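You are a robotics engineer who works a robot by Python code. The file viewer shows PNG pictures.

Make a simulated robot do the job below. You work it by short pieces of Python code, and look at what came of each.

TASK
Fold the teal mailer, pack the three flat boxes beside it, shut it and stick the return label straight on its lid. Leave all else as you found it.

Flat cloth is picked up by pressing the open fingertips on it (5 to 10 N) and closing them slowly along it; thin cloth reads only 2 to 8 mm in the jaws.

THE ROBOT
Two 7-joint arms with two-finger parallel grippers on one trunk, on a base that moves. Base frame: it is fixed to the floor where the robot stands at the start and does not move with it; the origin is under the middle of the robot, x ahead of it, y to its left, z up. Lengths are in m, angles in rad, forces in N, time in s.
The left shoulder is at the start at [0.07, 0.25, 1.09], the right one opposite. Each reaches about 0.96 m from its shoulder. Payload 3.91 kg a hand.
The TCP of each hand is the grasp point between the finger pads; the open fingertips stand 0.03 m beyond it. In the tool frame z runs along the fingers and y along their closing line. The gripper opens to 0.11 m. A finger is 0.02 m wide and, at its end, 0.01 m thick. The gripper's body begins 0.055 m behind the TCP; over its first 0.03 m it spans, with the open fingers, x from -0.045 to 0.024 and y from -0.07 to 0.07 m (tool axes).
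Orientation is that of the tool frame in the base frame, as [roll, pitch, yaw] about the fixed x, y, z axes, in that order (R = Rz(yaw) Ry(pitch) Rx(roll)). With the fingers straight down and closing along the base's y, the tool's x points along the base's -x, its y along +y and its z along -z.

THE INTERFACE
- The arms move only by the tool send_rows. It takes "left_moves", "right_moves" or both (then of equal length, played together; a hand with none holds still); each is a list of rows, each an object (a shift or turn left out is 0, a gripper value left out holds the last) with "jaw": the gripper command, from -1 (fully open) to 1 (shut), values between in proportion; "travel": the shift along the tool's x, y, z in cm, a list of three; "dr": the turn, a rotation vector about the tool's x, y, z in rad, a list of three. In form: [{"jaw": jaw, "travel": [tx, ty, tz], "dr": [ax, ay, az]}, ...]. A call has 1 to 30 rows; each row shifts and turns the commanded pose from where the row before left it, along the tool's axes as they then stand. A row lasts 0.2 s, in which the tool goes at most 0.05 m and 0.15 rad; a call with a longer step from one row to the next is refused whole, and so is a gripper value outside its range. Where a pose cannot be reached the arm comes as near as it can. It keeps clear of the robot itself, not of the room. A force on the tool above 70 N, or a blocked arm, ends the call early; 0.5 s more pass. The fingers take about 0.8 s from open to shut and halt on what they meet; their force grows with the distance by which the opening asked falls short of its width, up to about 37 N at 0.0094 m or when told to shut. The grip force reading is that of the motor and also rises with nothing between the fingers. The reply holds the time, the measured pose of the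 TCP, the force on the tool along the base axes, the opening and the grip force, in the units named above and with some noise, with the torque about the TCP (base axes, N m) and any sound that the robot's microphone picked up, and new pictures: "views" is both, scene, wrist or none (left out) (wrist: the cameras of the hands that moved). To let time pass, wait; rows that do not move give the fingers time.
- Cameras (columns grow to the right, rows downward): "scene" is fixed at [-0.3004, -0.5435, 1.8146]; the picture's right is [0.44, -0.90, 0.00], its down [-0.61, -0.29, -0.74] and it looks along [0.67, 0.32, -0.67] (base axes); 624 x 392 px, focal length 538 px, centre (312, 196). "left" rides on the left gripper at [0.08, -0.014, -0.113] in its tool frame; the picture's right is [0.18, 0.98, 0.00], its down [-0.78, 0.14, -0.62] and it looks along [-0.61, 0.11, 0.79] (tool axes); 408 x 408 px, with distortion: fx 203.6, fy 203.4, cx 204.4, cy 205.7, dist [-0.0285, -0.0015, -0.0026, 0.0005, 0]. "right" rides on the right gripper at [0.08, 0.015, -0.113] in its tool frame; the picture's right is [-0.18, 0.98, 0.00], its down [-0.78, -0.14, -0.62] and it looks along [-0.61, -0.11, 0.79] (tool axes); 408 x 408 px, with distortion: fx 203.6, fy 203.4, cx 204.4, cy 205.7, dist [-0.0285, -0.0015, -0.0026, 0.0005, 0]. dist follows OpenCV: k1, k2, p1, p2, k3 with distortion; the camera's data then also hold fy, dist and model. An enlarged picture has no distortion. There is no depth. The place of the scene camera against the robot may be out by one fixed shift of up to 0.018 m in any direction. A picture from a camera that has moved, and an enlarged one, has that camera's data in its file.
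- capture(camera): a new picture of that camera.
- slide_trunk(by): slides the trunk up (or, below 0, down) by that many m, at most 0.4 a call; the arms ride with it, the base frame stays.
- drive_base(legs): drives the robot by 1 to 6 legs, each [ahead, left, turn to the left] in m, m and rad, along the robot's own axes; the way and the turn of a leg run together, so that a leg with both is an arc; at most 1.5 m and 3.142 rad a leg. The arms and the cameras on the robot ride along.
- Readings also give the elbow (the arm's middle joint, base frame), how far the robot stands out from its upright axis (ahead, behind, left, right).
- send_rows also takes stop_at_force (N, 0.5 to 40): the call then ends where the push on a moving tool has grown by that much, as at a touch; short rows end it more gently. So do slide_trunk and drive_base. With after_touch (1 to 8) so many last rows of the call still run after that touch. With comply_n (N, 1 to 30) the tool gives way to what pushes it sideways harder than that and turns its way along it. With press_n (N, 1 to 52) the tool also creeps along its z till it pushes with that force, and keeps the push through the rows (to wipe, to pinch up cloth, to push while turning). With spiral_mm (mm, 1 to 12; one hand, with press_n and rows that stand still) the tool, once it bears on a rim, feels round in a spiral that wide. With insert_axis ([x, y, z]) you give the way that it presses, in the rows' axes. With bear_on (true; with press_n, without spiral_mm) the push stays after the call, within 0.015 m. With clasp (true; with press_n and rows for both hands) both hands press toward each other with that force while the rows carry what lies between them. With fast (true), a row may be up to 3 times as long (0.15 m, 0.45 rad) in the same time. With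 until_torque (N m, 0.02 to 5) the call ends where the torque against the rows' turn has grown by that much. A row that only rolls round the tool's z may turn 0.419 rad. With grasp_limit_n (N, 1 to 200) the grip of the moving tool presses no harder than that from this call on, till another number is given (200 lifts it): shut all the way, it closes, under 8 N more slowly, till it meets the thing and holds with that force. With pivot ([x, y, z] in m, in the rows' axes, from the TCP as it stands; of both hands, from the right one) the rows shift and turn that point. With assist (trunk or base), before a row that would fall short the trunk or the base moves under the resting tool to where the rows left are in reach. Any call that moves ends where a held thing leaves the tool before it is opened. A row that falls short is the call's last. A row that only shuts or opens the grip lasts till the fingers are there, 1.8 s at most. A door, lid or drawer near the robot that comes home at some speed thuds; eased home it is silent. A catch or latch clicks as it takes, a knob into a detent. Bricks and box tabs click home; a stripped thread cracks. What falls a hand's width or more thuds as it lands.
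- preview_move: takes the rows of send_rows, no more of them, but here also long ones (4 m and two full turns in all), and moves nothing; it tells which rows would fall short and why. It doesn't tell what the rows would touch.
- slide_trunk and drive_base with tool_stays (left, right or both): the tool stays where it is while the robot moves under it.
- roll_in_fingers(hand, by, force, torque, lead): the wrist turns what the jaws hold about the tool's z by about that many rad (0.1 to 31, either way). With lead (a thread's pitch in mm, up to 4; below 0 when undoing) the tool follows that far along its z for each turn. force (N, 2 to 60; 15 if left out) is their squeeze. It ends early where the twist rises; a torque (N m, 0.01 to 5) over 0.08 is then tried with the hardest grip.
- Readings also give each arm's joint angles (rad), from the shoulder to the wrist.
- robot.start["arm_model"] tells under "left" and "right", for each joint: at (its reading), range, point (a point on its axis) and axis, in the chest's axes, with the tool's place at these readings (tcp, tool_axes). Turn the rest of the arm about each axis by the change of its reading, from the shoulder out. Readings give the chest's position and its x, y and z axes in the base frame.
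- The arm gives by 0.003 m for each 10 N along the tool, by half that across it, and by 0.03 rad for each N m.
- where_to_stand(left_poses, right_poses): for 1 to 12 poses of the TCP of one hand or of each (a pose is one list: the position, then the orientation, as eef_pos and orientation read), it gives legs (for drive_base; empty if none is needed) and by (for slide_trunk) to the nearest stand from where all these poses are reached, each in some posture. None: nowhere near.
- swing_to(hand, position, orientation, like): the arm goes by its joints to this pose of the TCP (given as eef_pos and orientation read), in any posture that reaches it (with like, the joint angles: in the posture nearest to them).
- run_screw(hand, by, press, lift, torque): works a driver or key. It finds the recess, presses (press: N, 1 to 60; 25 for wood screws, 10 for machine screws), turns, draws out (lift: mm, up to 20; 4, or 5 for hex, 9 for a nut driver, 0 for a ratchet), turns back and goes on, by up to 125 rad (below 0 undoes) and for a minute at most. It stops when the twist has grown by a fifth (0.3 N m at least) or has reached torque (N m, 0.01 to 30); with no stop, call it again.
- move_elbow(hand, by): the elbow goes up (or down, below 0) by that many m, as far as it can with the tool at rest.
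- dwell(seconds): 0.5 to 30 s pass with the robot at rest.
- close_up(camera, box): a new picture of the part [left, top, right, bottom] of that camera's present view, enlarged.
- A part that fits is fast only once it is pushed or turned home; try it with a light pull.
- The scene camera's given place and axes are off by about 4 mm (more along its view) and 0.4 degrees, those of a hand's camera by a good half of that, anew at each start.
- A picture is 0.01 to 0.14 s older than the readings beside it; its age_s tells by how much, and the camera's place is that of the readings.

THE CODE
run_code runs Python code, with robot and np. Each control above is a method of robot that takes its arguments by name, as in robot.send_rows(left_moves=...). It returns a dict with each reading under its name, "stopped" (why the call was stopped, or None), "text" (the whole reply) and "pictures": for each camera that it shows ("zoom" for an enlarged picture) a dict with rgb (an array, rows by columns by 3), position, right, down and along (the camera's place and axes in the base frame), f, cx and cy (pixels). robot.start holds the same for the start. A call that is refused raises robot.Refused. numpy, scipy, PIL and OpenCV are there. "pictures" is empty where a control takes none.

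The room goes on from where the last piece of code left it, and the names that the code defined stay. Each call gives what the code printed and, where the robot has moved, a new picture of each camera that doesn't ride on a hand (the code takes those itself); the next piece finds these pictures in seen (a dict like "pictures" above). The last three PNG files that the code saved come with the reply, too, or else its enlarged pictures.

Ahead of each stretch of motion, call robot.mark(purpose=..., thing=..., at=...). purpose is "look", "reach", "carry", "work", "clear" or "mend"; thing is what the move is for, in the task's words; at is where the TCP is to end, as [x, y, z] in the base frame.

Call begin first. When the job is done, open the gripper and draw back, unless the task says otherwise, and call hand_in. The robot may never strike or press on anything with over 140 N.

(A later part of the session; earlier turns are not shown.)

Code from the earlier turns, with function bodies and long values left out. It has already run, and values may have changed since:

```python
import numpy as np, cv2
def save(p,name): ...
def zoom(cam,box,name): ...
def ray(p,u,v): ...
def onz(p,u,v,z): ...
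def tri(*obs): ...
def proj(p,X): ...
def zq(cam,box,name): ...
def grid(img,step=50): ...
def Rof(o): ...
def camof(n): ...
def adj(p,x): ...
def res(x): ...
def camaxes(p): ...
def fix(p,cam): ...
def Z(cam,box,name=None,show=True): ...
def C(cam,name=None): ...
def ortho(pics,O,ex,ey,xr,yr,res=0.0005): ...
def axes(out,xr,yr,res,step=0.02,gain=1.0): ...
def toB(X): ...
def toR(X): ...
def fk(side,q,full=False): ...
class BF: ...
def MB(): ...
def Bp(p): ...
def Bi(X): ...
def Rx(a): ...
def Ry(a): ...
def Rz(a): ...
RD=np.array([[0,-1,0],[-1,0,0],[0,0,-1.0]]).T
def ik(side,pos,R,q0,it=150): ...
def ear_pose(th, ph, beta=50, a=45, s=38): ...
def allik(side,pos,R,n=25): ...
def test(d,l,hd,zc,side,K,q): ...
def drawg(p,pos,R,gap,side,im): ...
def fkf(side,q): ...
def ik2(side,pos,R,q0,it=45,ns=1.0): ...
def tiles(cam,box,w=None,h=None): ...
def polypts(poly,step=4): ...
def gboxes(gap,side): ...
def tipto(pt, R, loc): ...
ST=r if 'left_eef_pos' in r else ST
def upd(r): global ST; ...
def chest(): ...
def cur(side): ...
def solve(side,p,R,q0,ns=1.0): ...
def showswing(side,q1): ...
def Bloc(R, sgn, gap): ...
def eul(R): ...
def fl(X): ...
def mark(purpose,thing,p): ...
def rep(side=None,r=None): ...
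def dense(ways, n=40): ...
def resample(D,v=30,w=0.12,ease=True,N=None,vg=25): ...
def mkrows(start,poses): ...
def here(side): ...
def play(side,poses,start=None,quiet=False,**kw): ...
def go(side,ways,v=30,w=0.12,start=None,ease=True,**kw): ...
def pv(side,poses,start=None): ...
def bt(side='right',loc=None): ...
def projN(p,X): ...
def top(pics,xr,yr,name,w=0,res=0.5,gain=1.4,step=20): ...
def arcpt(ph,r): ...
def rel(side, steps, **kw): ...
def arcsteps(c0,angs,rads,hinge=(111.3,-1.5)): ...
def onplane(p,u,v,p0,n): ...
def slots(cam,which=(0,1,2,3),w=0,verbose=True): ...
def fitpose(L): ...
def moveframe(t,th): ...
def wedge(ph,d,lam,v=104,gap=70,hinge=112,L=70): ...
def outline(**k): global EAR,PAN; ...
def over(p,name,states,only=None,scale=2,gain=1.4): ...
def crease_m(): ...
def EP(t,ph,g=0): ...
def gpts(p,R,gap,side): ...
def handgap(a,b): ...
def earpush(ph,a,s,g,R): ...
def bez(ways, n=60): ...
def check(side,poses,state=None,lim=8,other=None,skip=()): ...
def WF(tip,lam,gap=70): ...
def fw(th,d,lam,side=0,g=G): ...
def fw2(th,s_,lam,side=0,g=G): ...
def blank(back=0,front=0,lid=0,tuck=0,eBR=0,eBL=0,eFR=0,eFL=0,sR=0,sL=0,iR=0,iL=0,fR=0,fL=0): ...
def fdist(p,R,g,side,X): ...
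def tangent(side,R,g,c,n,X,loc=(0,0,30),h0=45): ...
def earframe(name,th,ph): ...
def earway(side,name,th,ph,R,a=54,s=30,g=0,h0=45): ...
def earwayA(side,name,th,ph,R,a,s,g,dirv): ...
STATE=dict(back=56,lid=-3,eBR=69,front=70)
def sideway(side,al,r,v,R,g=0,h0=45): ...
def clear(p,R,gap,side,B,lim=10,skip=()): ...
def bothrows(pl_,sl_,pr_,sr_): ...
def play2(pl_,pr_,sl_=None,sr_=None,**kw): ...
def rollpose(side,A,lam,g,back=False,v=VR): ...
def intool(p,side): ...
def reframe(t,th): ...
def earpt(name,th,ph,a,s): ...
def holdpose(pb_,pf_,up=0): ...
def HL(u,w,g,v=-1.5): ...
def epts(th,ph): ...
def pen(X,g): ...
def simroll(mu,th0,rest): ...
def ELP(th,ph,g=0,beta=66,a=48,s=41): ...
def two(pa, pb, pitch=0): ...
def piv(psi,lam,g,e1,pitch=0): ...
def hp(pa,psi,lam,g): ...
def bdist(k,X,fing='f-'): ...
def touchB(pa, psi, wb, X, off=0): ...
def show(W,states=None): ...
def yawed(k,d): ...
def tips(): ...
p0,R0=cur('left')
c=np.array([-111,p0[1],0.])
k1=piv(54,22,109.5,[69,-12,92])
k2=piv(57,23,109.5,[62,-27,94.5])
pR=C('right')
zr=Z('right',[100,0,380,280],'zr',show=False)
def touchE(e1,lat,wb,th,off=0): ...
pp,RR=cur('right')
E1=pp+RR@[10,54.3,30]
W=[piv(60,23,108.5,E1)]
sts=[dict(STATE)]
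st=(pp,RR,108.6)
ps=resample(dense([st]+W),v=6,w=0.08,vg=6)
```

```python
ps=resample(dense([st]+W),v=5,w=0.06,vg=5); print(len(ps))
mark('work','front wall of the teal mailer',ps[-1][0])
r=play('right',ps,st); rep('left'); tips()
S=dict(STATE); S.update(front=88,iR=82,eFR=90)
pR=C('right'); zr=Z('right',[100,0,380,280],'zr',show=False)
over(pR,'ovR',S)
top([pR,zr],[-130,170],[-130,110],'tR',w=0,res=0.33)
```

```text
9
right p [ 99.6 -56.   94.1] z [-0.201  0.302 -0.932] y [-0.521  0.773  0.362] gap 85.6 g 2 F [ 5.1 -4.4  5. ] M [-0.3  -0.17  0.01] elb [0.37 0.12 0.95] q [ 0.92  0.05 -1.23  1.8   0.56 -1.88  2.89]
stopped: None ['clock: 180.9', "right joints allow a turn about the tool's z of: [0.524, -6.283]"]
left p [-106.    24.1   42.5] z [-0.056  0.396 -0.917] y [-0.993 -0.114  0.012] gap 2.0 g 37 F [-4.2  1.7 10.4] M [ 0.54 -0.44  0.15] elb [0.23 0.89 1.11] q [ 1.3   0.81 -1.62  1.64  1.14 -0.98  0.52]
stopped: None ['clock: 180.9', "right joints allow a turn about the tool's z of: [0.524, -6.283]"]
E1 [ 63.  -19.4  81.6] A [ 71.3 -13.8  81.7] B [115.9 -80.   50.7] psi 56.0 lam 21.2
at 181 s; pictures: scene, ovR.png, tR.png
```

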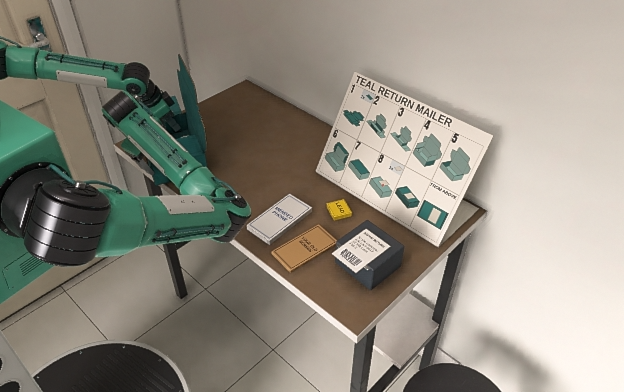

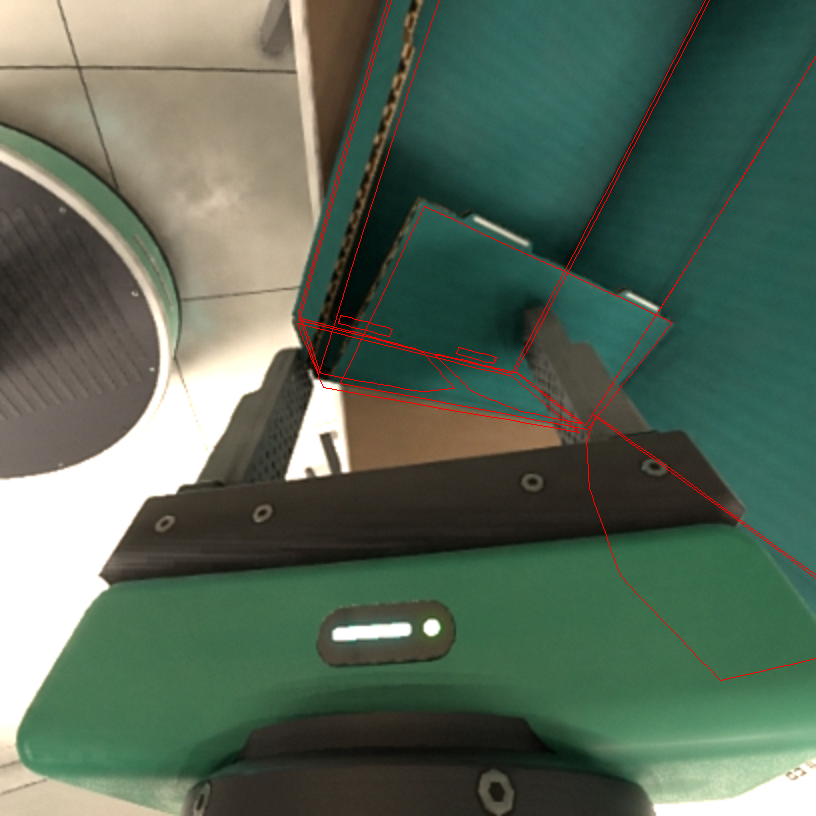

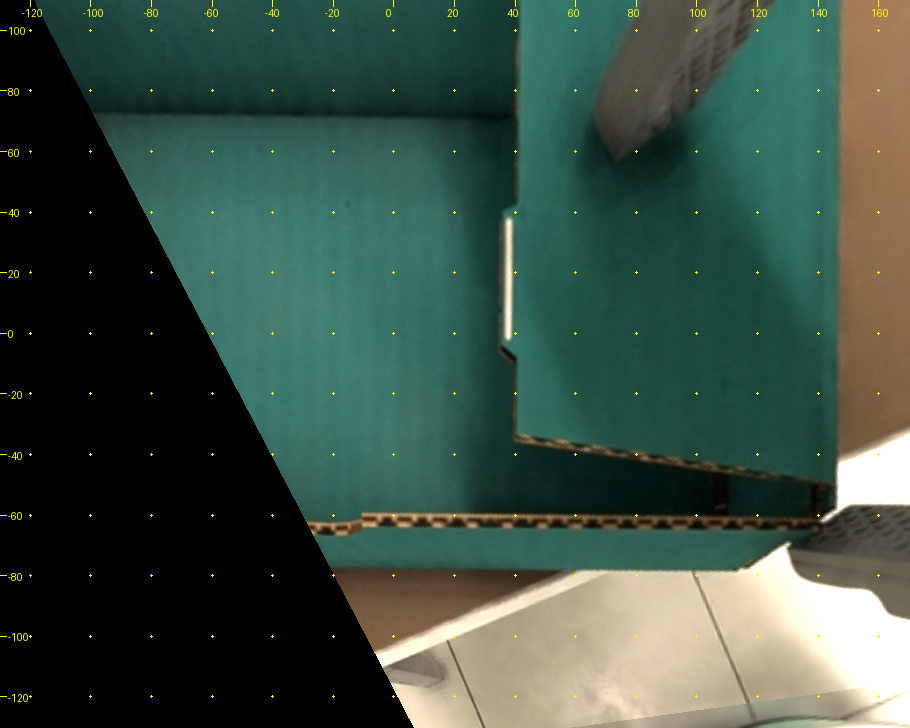

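```python
pp,RR=cur('right'); gg=ST['right_finger_gap']*1000
pa0=pp+RR@[0,gg/2,30]; pb0=pp+RR@[0,-gg/2,30]
W=[two([70.2,pa0[1],73],pb0+[0.2,-0.3,-0.5]),two([69.7,pa0[1],66.5],pb0+[0.3,-0.5,-1]),two([69.2,pa0[1],60],pb0+[0.4,-0.6,-1.5]),two([69.4,pa0[1],53],pb0+[0.5,-0.7,-2])]
sts=[]
for i in(90,100,110,120):
    s=dict(STATE); s.update(front=85,eFR=90,iR=i); sts.append(s)
show(W,sts)
st=(pp,RR,gg); ps=resample(dense([st]+W),v=5,w=0.06,vg=5); print(len(ps)); r=robot.preview_move(right_moves=mkrows(st,ps)); print(r['text'])
assert 'every row' in r['text']
mark('work','right inner wall of the teal mailer',ps[-1][0])
r=play('right',ps,st); rep('left'); tips()
S=sts[-1]
pR=C('right'); zr=Z('right',[100,20,380,300],'zr',show=False)
over(zr,'ovR',S,scale=3)
pS=Z('scene',[120,90,240,210]); over(pS,'ovS',S)
```

```text
[ 97.8 -53.8  90.4] g 84 A [ 70.2 -13.8  73. ] B [116.1 -80.3  50.2] ['f+/iR -2', 'f-/front 2', 'f-/eFR 2', 'f-/sR 3'] hg 52 [ 0.89  0.03 -1.17  1.74  0.62 -1.89  2.83] 0.0000 [0.36 0.13 0.95]
[ 96.4 -52.1  87.5] g 83 A [ 69.7 -13.8  66.5] B [116.2 -80.5  49.7] ['f+/iR -1', 'f-/front 2', 'f-/eFR 2', 'f-/sR 3'] hg 45 [ 0.95  0.04 -1.21  1.7   0.75 -1.86  2.86] 0.0000 [0.38 0.12 0.96]
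[ 95.  -50.4  84.3] g 82 A [ 69.2 -13.8  60. ] B [116.3 -80.6  49.2] ['f+/iR -1', 'f-/front 2', 'f-/eFR 3', 'f-/sR 3'] hg 39 [ 1.01  0.06 -1.26  1.65  0.88 -1.82  2.88] 0.0000 [0.39 0.12 0.98]
[ 93.8 -48.6  80.8] g 82 A [ 69.4 -13.8  53. ] B [116.4 -80.7  48.7] ['f+/iR -1', 'f-/front 1', 'f-/eFR 2', 'f-/sR 3', 'F-/sR 10'] hg 33 [ 1.08  0.07 -1.32  1.6   1.03 -1.76  2.9 ] 0.0000 [0.4  0.12 1.01]
7
every row is in reach
right p [ 94.6 -47.5  80. ] z [-0.034  0.043 -0.999] y [-0.583  0.811  0.055] gap 83.3 g 3 F [ 3.8 -4.6  4. ] M [-0.06 -0.07  0.09] elb [0.36 0.13 0.95] q [ 0.9  -0.   -1.11  1.61  0.8  -1.93  2.76]
stopped: None ['clock: 182.6', "right joints allow a turn about the tool's z of: [0.349, -5.934]"]
left p [-106.1   24.2   42.5] z [-0.056  0.396 -0.917] y [-0.993 -0.114  0.012] gap 2.0 g 37 F [-3.2  2.1 12.1] M [ 0.57 -0.42  0.13] elb [0.23 0.88 1.11] q [ 1.3   0.81 -1.62  1.64  1.14 -0.98  0.52]
stopped: None ['clock: 182.6', "right joints allow a turn about the tool's z of: [0.349, -5.934]"]
E1 [ 61.2 -18.3  52.4] A [ 69.3 -12.4  52.3] B [117.8 -80.   47.8] psi 54.3 lam 3.1
at 183 s; pictures: scene, ovR.png, ovS.png
```

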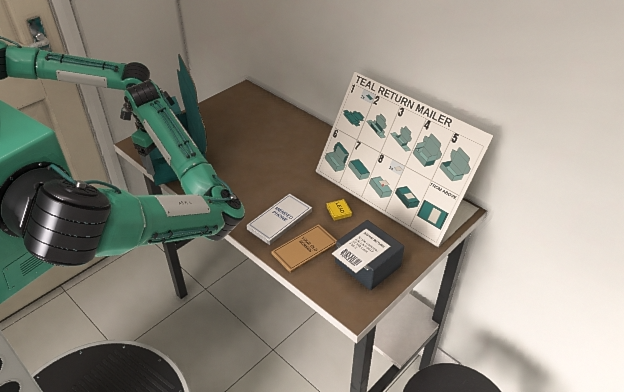

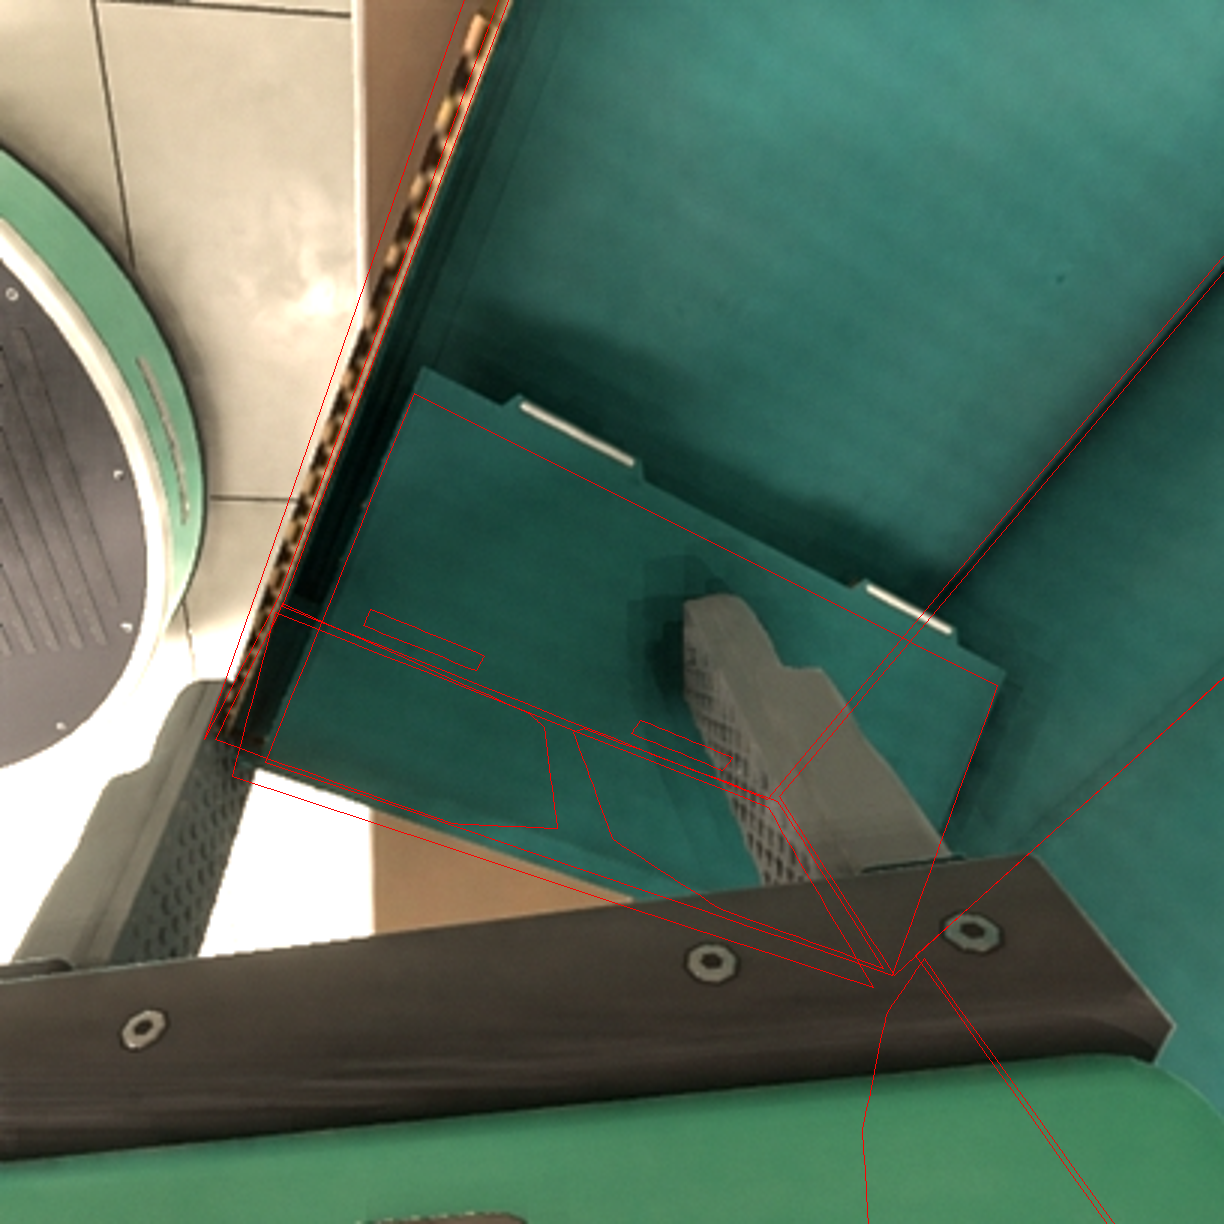

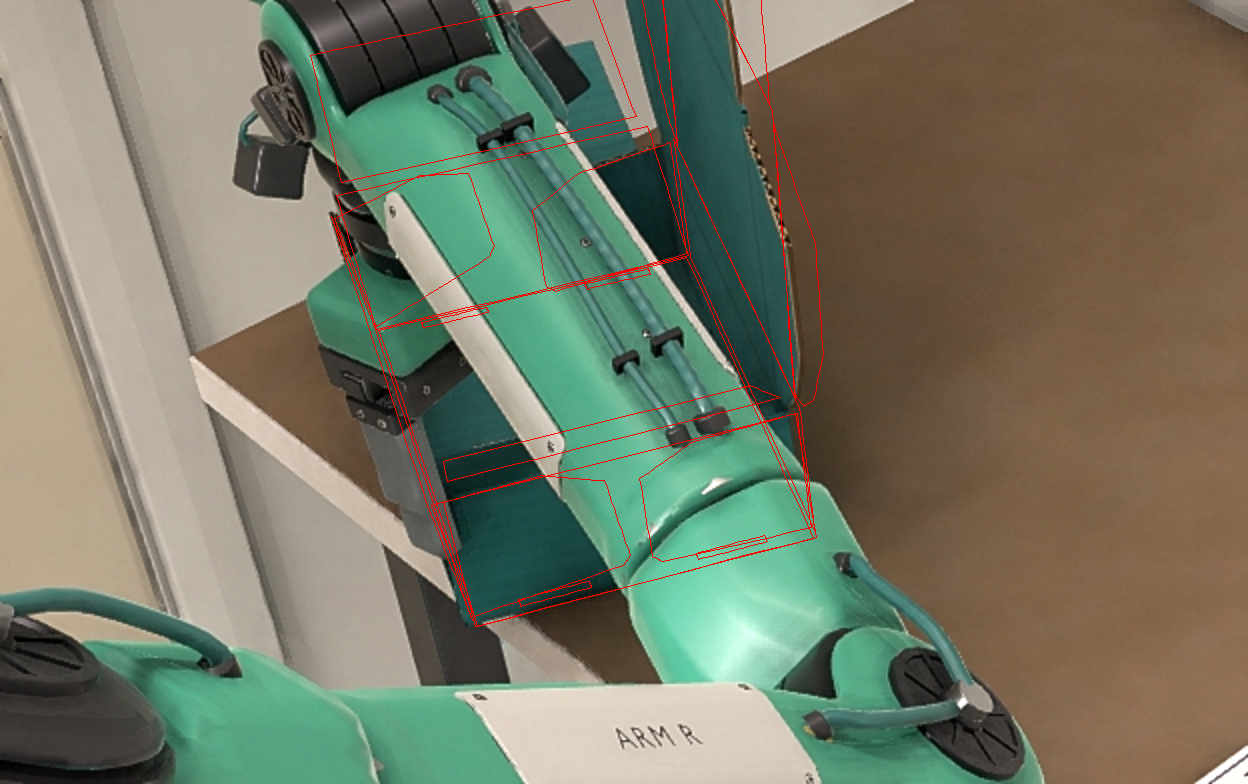

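```python
top([pR,zr],[-130,170],[-130,110],'tR',w=0,res=0.33)
pL=C('left'); top([pL],[-180,20],[-100,100],'tL',w=0,res=0.25)
for px in[(300,787),(450,838),(630,901)]: print(np.round(onplane(zr,px[0]/3,px[1]/3,[0,0,68.5],[0,0,1]),1))
print(np.round(onplane(zr,222/3,730/3,[0,0,66.5],[0,0,1]),1))
zs=Z('scene',[150,125,210,185],'zs',show=False); over(zs,'ovS',S,only=['base','sR','front'],gain=2)
```

```text
[114.6 -62.9  68.5]
[114.8 -32.9  68.5]
[115.5   8.5  68.5]
[109.8 -78.9  66.5]
at 183 s; pictures: tR.png, tL.png, ovS.png
```

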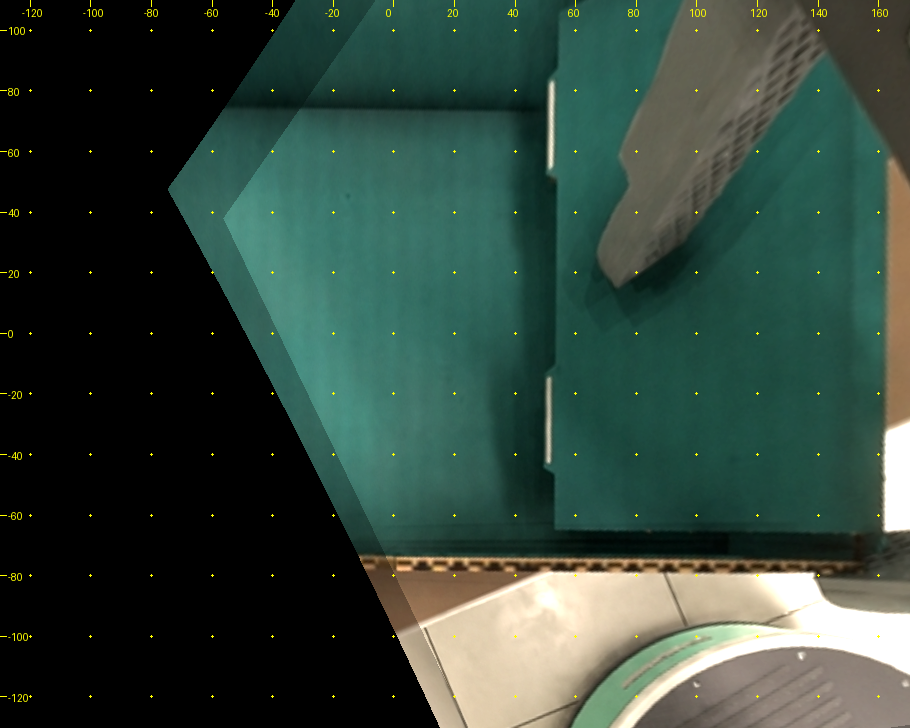

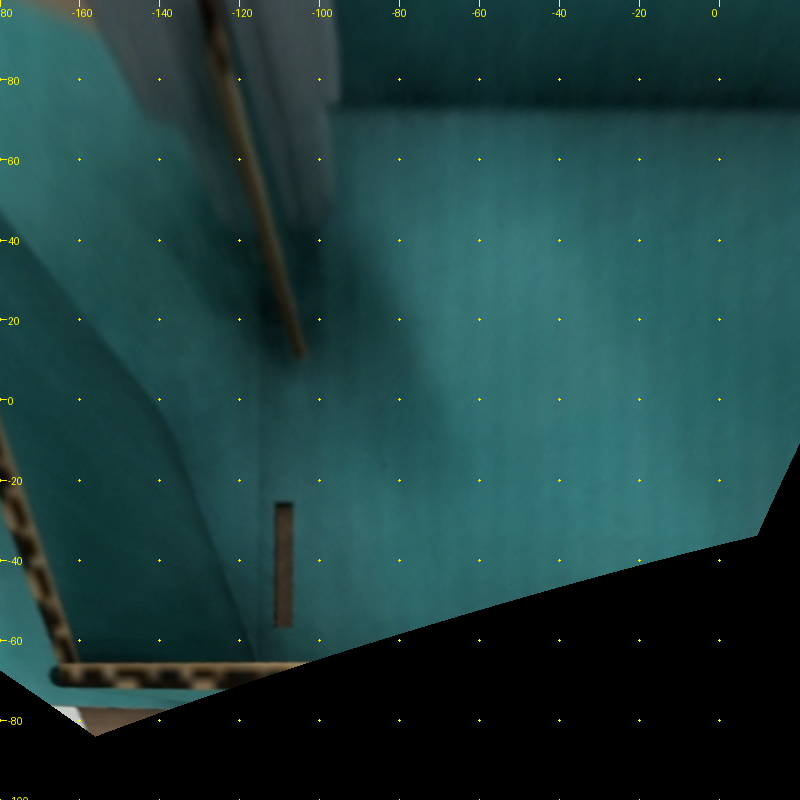

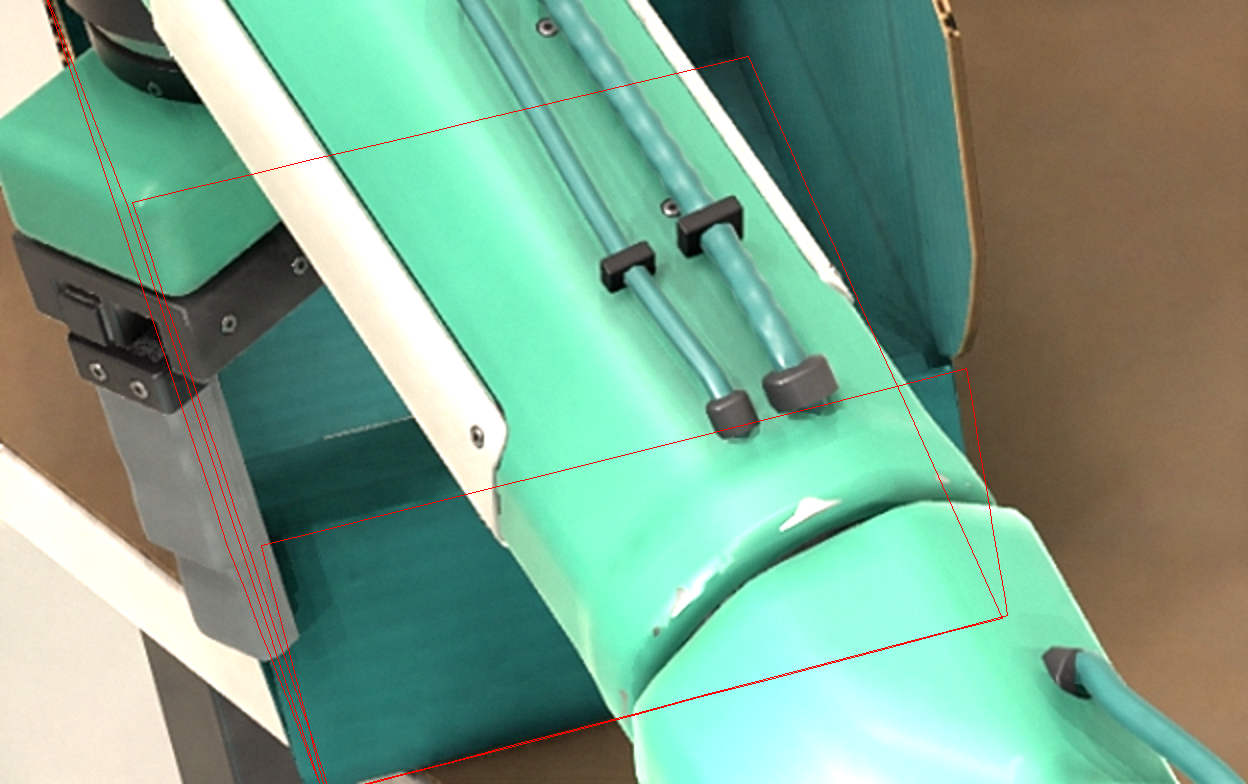

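```python
reframe((-1.3,-1.8),-0.4); STATE.update(front=89,back=89,eFR=90,eBR=90,iR=118,sR=90); tips()
pp,RR=cur('right'); gg=ST['right_finger_gap']*1000; E2=pp+RR@[-10,gg/2,30]; print(np.round(E2,1))
def piv2(psi,lam,g,e2): R=Rz(-psi)@Ry(lam)@RD; return (tipto(e2,R,[-10,g/2,30]),R,g)
def gfor(e2,psi,cl=1.5):
    c,s=np.cos(np.radians(psi)),np.sin(np.radians(psi))
    return min((116.5+cl-e2[0]+20*s)/c,(116.5-e2[0])*c+(74+e2[1])*s+cl)
v2=E2[1]; W=[]
for psi,e,lam,cl in[(50,(78.7,52),3,2),(45,(78.8,51.5),3,3),(40,(79,50),3,3.5),(35,(79.2,48),3,3),(30,(79.6,46),3,2.5),(20,(81.5,40.5),3,2),(10,(85,34.5),2,1.5),(0,(90,29.5),1,1)]:
    e2=np.array([e[0],v2,e[1]]); W.append(piv2(psi,lam,gfor(e2,psi,cl),e2))
sts=[]
for i in(120,121,124,127,130,139,148,156):
    s=dict(STATE); s.update(iR=i); sts.append(s)
show(W,sts)
st=(pp,RR,gg); ps=resample(dense([st]+W),v=6,w=0.08,vg=6); print(len(ps)); r=robot.preview_move(right_moves=mkrows(st,ps)); print(r['text'])
assert 'every row' in r['text']
mark('work','right inner wall of the teal mailer',ps[-1][0])
r=play('right',ps,st); rep('left'); tips()
S=sts[-1]
pR=C('right'); zr=Z('right',[80,0,360,280],'zr',show=False)
over(zr,'ovR',S,scale=3)
pS=Z('scene',[120,90,240,210]); over(pS,'ovS',S)
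```

```text
E1 [ 62.6 -16.   52.4] A [ 70.7 -10.2  52.3] B [119.7 -77.4  47.8] psi 53.9 lam 3.1
[78.7 -4.3 52.3]
[ 97.6 -42.4  79.9] g 80 A [ 71.  -10.7  52. ] B [122.2 -71.7  47.8] ['f+/iR -2', 'f-/front 2', 'f-/eFR 2', 'f-/sR -0', 'f-/iR 8', 'F-/front 9', 'F-/sR 8', 'F-/iR 10'] hg 38 [ 1.17  0.09 -1.41  1.61  1.12 -1.68  2.86] 0.0000 [0.42 0.11 1.04]
[100.2 -39.8  79.4] g 78 A [ 71.7 -11.3  51.5] B [126.5 -66.1  47.4] ['f+/iR -2', 'f-/front 7', 'f-/eFR 6', 'f-/sR 2', 'F-/sR 8'] hg 45 [ 1.25  0.11 -1.51  1.61  1.21 -1.59  2.8 ] 0.0000 [0.43 0.1  1.07]
[100.7 -35.5  78.1] g 70 A [ 72.6 -11.9  50. ] B [126.4 -57.1  46.3] ['f+/iR -2', 'f-/eFR 6', 'f-/sR 3', 'F-/sR 7'] hg 50 [ 1.32  0.12 -1.59  1.61  1.28 -1.5   2.73] 0.0000 [0.44 0.1  1.09]
[100.6 -31.5  76.3] g 63 A [ 73.5 -12.5  48. ] B [125.2 -48.7  44.7] ['f+/iR -2', 'f-/eFR 6', 'f-/sR 2', 'F-/sR 5'] hg 56 [ 1.37  0.13 -1.65  1.6   1.33 -1.44  2.65] 0.0000 [0.44 0.1  1.11]
[100.6 -27.9  74.5] g 57 A [ 74.6 -12.9  46. ] B [123.9 -41.4  43. ] ['f+/iR -1', 'f-/eFR 5', 'f-/sR 1', 'F-/eFR 9', 'F-/sR 4'] hg 63 [ 1.4   0.13 -1.69  1.6   1.35 -1.4   2.56] 0.0000 [0.44 0.1  1.12]
[101.4 -22.2  69.2] g 47 A [ 78.1 -13.7  40.5] B [121.9 -29.6  38.1] ['f+/iR -0', 'f-/eFR 6', 'f-/sR 2', 'F-/eFR 6', 'F-/sR 2'] hg 80 [ 1.42  0.13 -1.72  1.59  1.38 -1.36  2.37] 0.0000 [0.44 0.1  1.13]
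[102.5 -17.5  63.8] g 37 A [ 83.3 -14.1  34.5] B [119.7 -20.5  33.2] ['f+/iR 0', 'f-/eFR 5', 'f-/sR 1', 'F-/eFR 5', 'F-/sR 1'] hg 83 [ 1.43  0.13 -1.74  1.57  1.41 -1.35  2.18] 0.0000 [0.44 0.1  1.13]
[104.3 -14.3  59.3] g 28 A [ 90.  -14.3  29.5] B [117.5 -14.3  29. ] ['f+/iR -1', 'f-/eBR 9', 'f-/eFR 4', 'f-/sR -0', 'F+/iR 9', 'F-/eFR 4', 'F-/sR 0', 'F-/iR 9'] hg 88 [ 1.43  0.13 -1.75  1.55  1.42 -1.35  1.99] 0.0000 [0.44 0.1  1.13]
13
every row is in reach
right p [105.6 -12.   58.3] z [-0.013  0.004 -1.   ] y [-1.     0.009  0.013] gap 51.8 g 8 F [ 9.4 -1.6  4.3] M [-0.11 -0.28  0.1 ] elb [0.39 0.11 0.98] q [ 1.01  0.1  -1.24  1.56  0.98 -1.78  1.84]
stopped: None ['clock: 185.7', "right joints allow a turn about the tool's z of: [1.396, -4.887]"]
left p [-108.3   25.3   41.3] z [-0.069  0.4   -0.914] y [-0.991 -0.136  0.015] gap 2.1 g 37 F [-10.8   3.6  11.1] M [ 0.81 -0.47  0.48] elb [0.23 0.89 1.11] q [ 1.29  0.82 -1.61  1.64  1.13 -0.98  0.54]
stopped: None ['clock: 185.7', "right joints allow a turn about the tool's z of: [1.396, -4.887]"]
E1 [ 79.2 -21.6  28.6] A [ 79.3 -11.6  28.7] B [131.1 -12.1  28. ] psi 0.5 lam 0.7
at 186 s; pictures: scene, ovR.png, ovS.png
```

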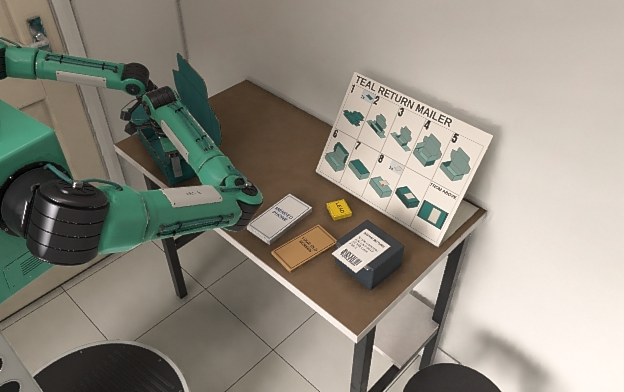

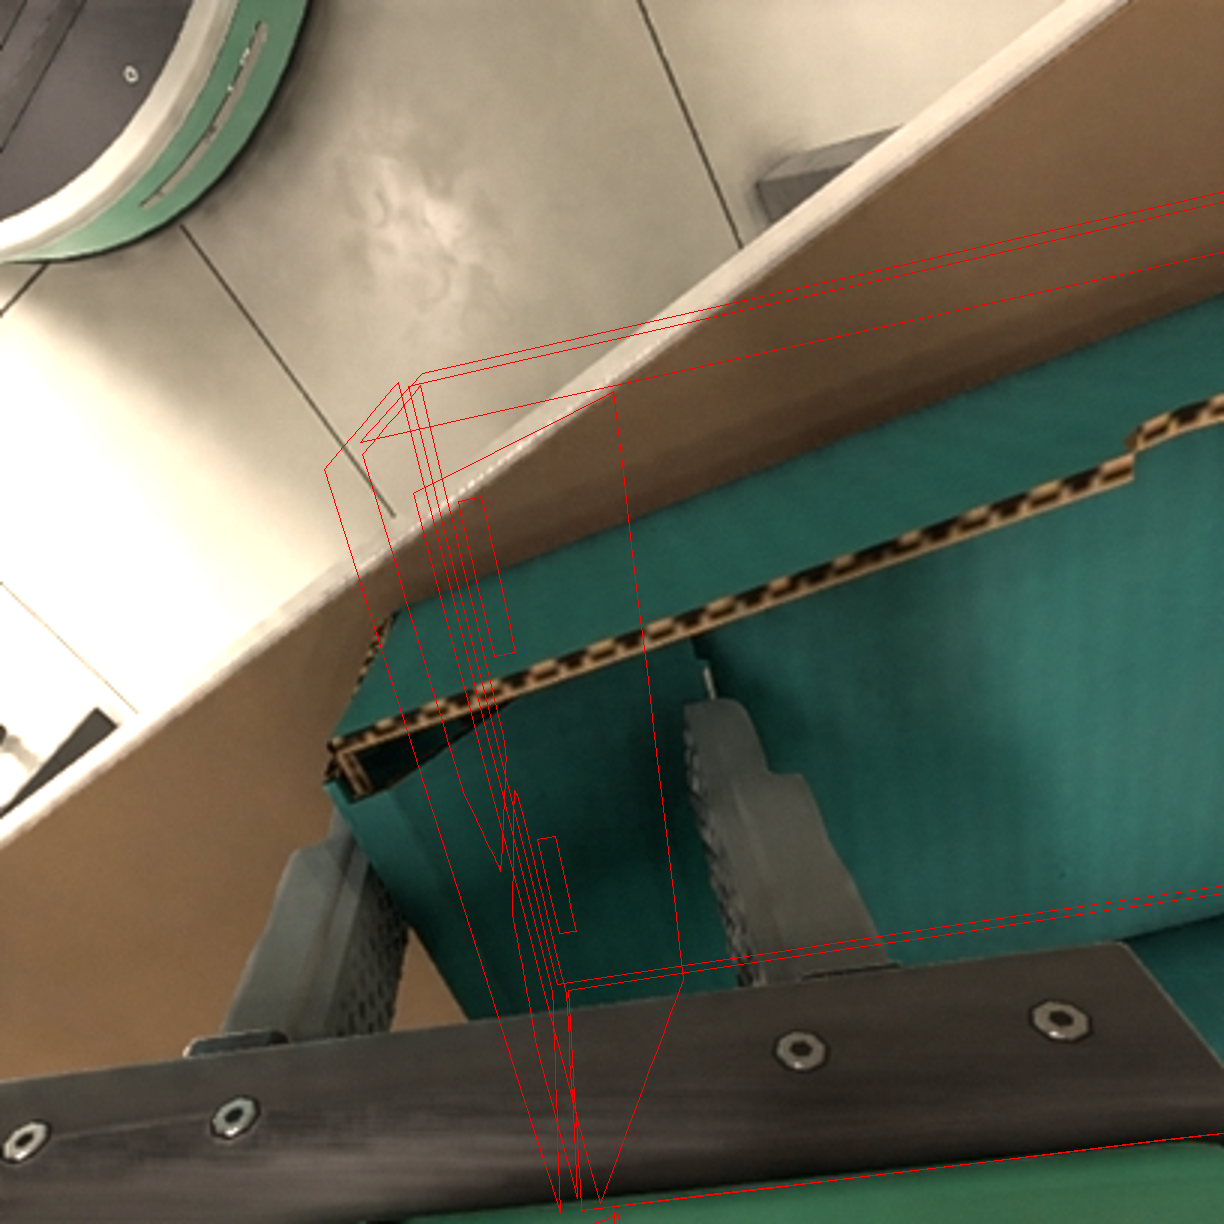

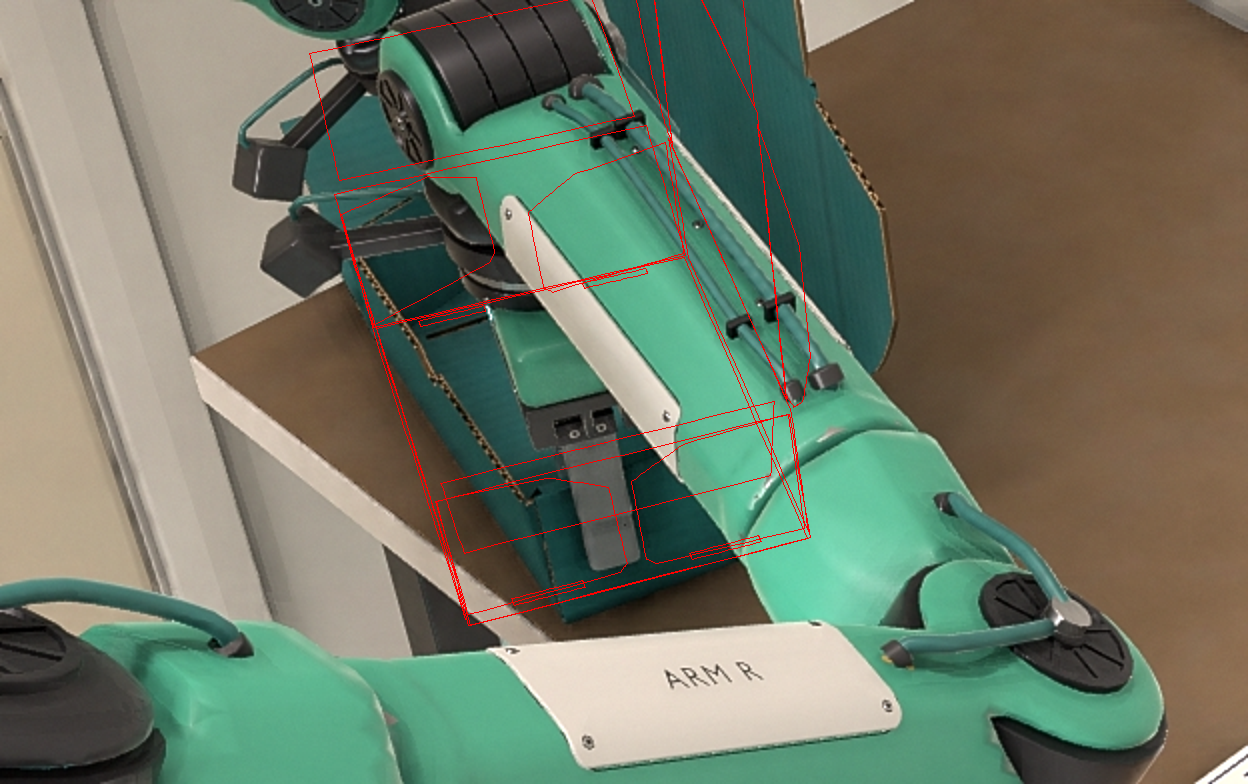

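```python
pR=C('right'); zr=Z('right',[80,0,400,320],'zr',show=False); pL=C('left')
top([pR,zr],[-130,170],[-130,130],'tR',w=0,res=0.33)
top([pL],[-180,40],[-100,120],'tL',w=0,res=0.25)
zs=Z('scene',[140,115,215,190],'zs',show=False)
top([zs],[-140,180],[-130,130],'tS',w=0,res=0.33,gain=2)
```

```text
at 186 s; pictures: tR.png, tL.png, tS.png
```

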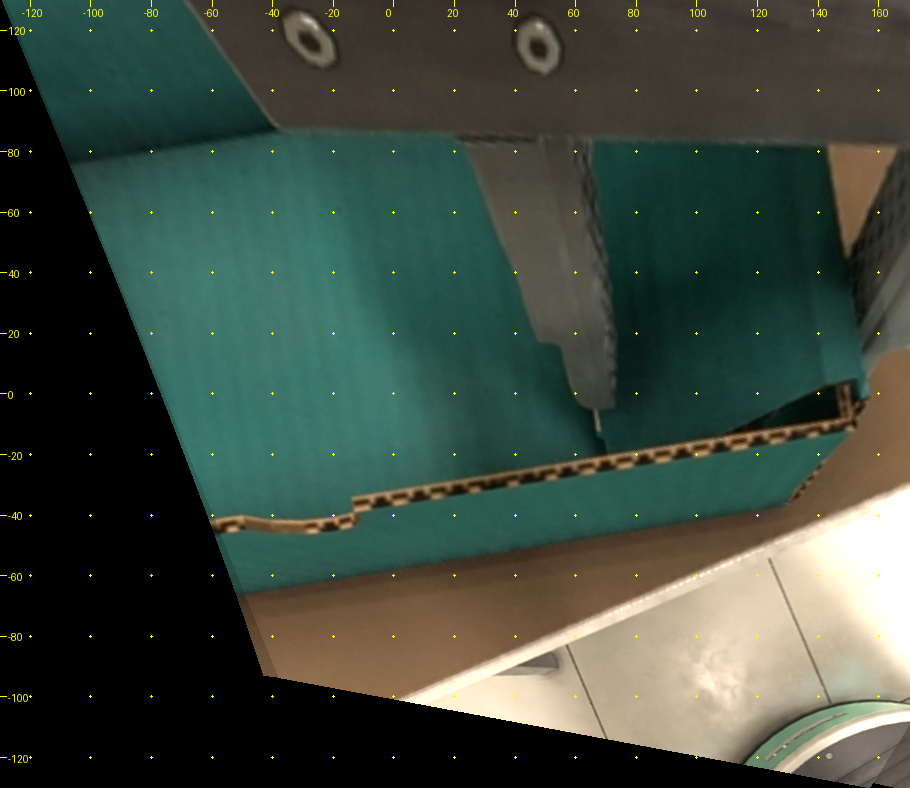

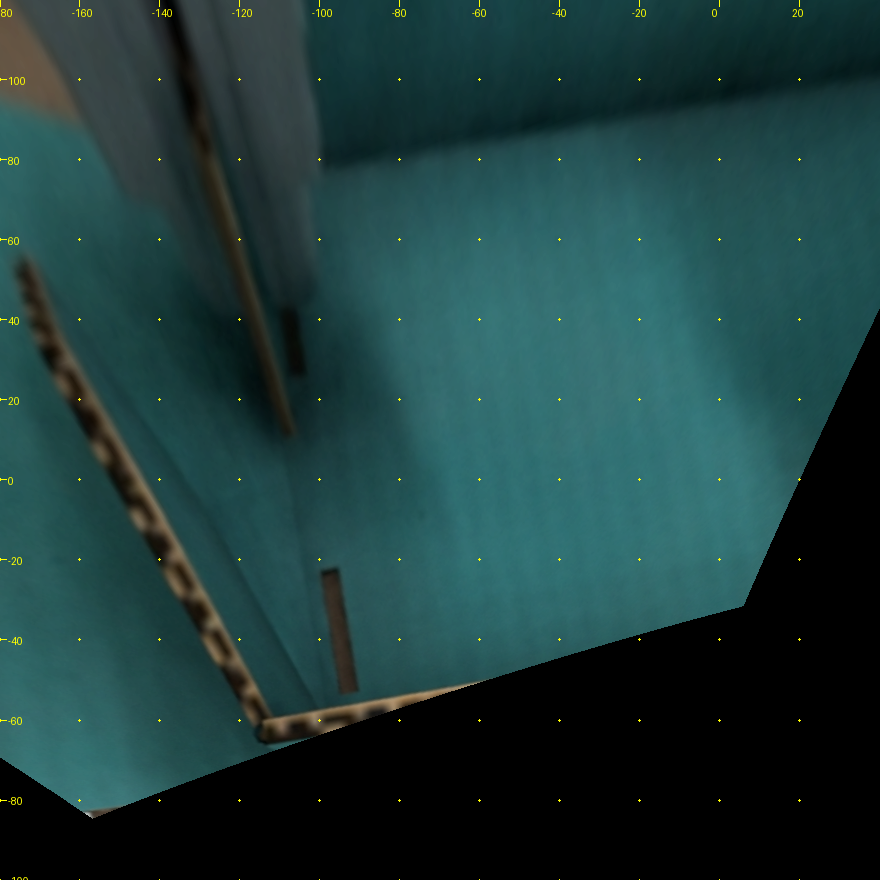

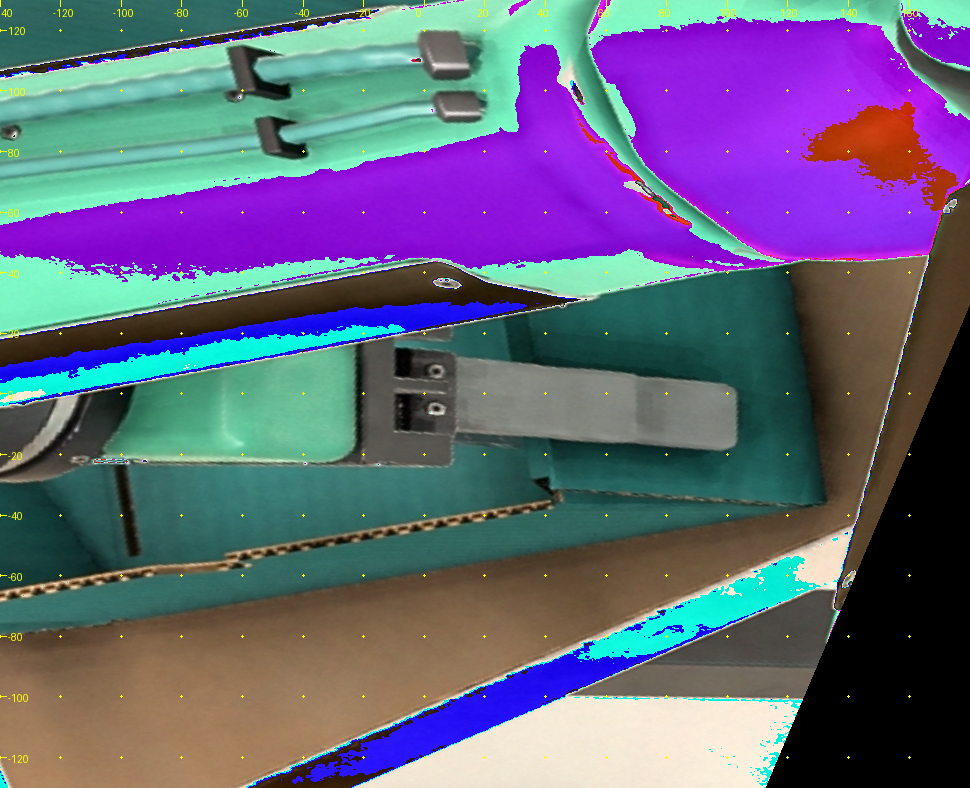

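```python
reframe((5,18),9.3); STATE.update(iR=136,eBL=89); tips()
pp,RR=cur('right'); gg=ST['right_finger_gap']*1000
W=[two([71,-42.5,27],[121,-48.5,27]),two([76,-44.5,23.5],[120.5,-47,23.5]),two([83,-46,20],[120,-46,20]),two([94,-46,16],[119.5,-46,16]),two([101,-46,16],[119.5,-46,16])]
sts=[]
for i in(138,145,153,166,174):
    s=dict(STATE); s.update(iR=i); sts.append(s)
show(W,sts)
st=(pp,RR,gg); ps=resample(dense([st]+W),v=4,w=0.05,vg=5); print(len(ps)); r=robot.preview_move(right_moves=mkrows(st,ps)); print(r['text'])
assert 'every row' in r['text']
mark('work','right inner wall of the teal mailer',ps[-1][0])
r=play('right',ps,st); rep('left'); tips()
S=sts[-1]
pR=C('right'); zr=Z('right',[80,40,360,320],'zr',show=False)
over(zr,'ovR',S,scale=3)
pS=Z('scene',[130,100,230,200]); over(pS,'ovS',S)
```

```text
E1 [ 66.8 -51.1  28.6] A [ 68.5 -41.3  28.7] B [119.6 -50.1  28. ] psi 9.8 lam 0.7
[ 96.  -45.5  57. ] g 50 A [ 71.  -42.5  27. ] B [121.  -48.5  27. ] ['f+/iR -2', 'f-/eFR 6', 'f-/sR 2', 'F-/eFR 6', 'F-/sR 2'] hg 92 [ 1.43  0.13 -1.76  1.54  1.43 -1.36  1.94] 0.0000 [0.45 0.1  1.13]
[ 98.2 -45.8  53.5] g 45 A [ 76.  -44.5  23.5] B [120.5 -47.   23.5] ['f+/iR -2', 'f-/eFR 6', 'f-/sR 2', 'F-/eFR 6', 'F-/sR 2'] hg 95 [ 1.42  0.13 -1.76  1.55  1.43 -1.36  1.88] 0.0000 [0.45 0.1  1.13]
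[101.5 -46.   50. ] g 37 A [ 83. -46.  20.] B [120. -46.  20.] ['f+/iR -2', 'f-/eFR 6', 'f-/sR 2', 'F-/eFR 6', 'F-/sR 2'] hg 97 [ 1.42  0.14 -1.76  1.56  1.42 -1.35  1.82] 0.0000 [0.45 0.1  1.13]
[106.8 -46.   46. ] g 26 A [ 94. -46.  16.] B [119.5 -46.   16. ] ['f+/iR -1', 'f-/eFR 6', 'f-/sR 1', 'F+/iR 6', 'F-/eFR 5', 'F-/sR 1'] hg 102 [ 1.41  0.15 -1.76  1.57  1.41 -1.35  1.82] 0.0000 [0.44 0.09 1.12]
[110.2 -46.   46. ] g 18 A [101. -46.  16.] B [119.5 -46.   16. ] ['f+/iR -1', 'f-/eFR 6', 'f-/sR 1', 'F+/iR 2', 'F-/eFR 5', 'F-/sR 1'] hg 106 [ 1.41  0.16 -1.77  1.58  1.41 -1.35  1.83] 0.0000 [0.44 0.09 1.12]
9
every row is in reach
right p [108.2 -42.5  46.6] z [-0.01   0.002 -1.   ] y [-1.   -0.    0.01] gap 25.5 g 14 F [ 1.4 -1.   2.8] M [-0.21  0.27 -0.01] elb [0.4  0.09 0.99] q [ 1.02  0.14 -1.28  1.58  1.01 -1.74  1.68]
stopped: None ['clock: 188.0', "right joints allow a turn about the tool's z of: [1.571, -4.712]"]
left p [-108.9   24.    41.6] z [ 0.004  0.402 -0.916] y [-0.999  0.036  0.012] gap 2.0 g 37 F [-5.1  1.2 12.4] M [ 0.6  -0.65  0.24] elb [0.23 0.89 1.11] q [ 1.29  0.82 -1.61  1.64  1.13 -0.98  0.53]
stopped: None ['clock: 188.0', "right joints allow a turn about the tool's z of: [1.571, -4.712]"]
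E1 [ 95.2 -52.5  16.7] A [ 95.2 -42.5  16.7] B [120.7 -42.5  16.5] psi -0.0 lam 0.5
at 188 s; pictures: scene, ovR.png, ovS.png
```

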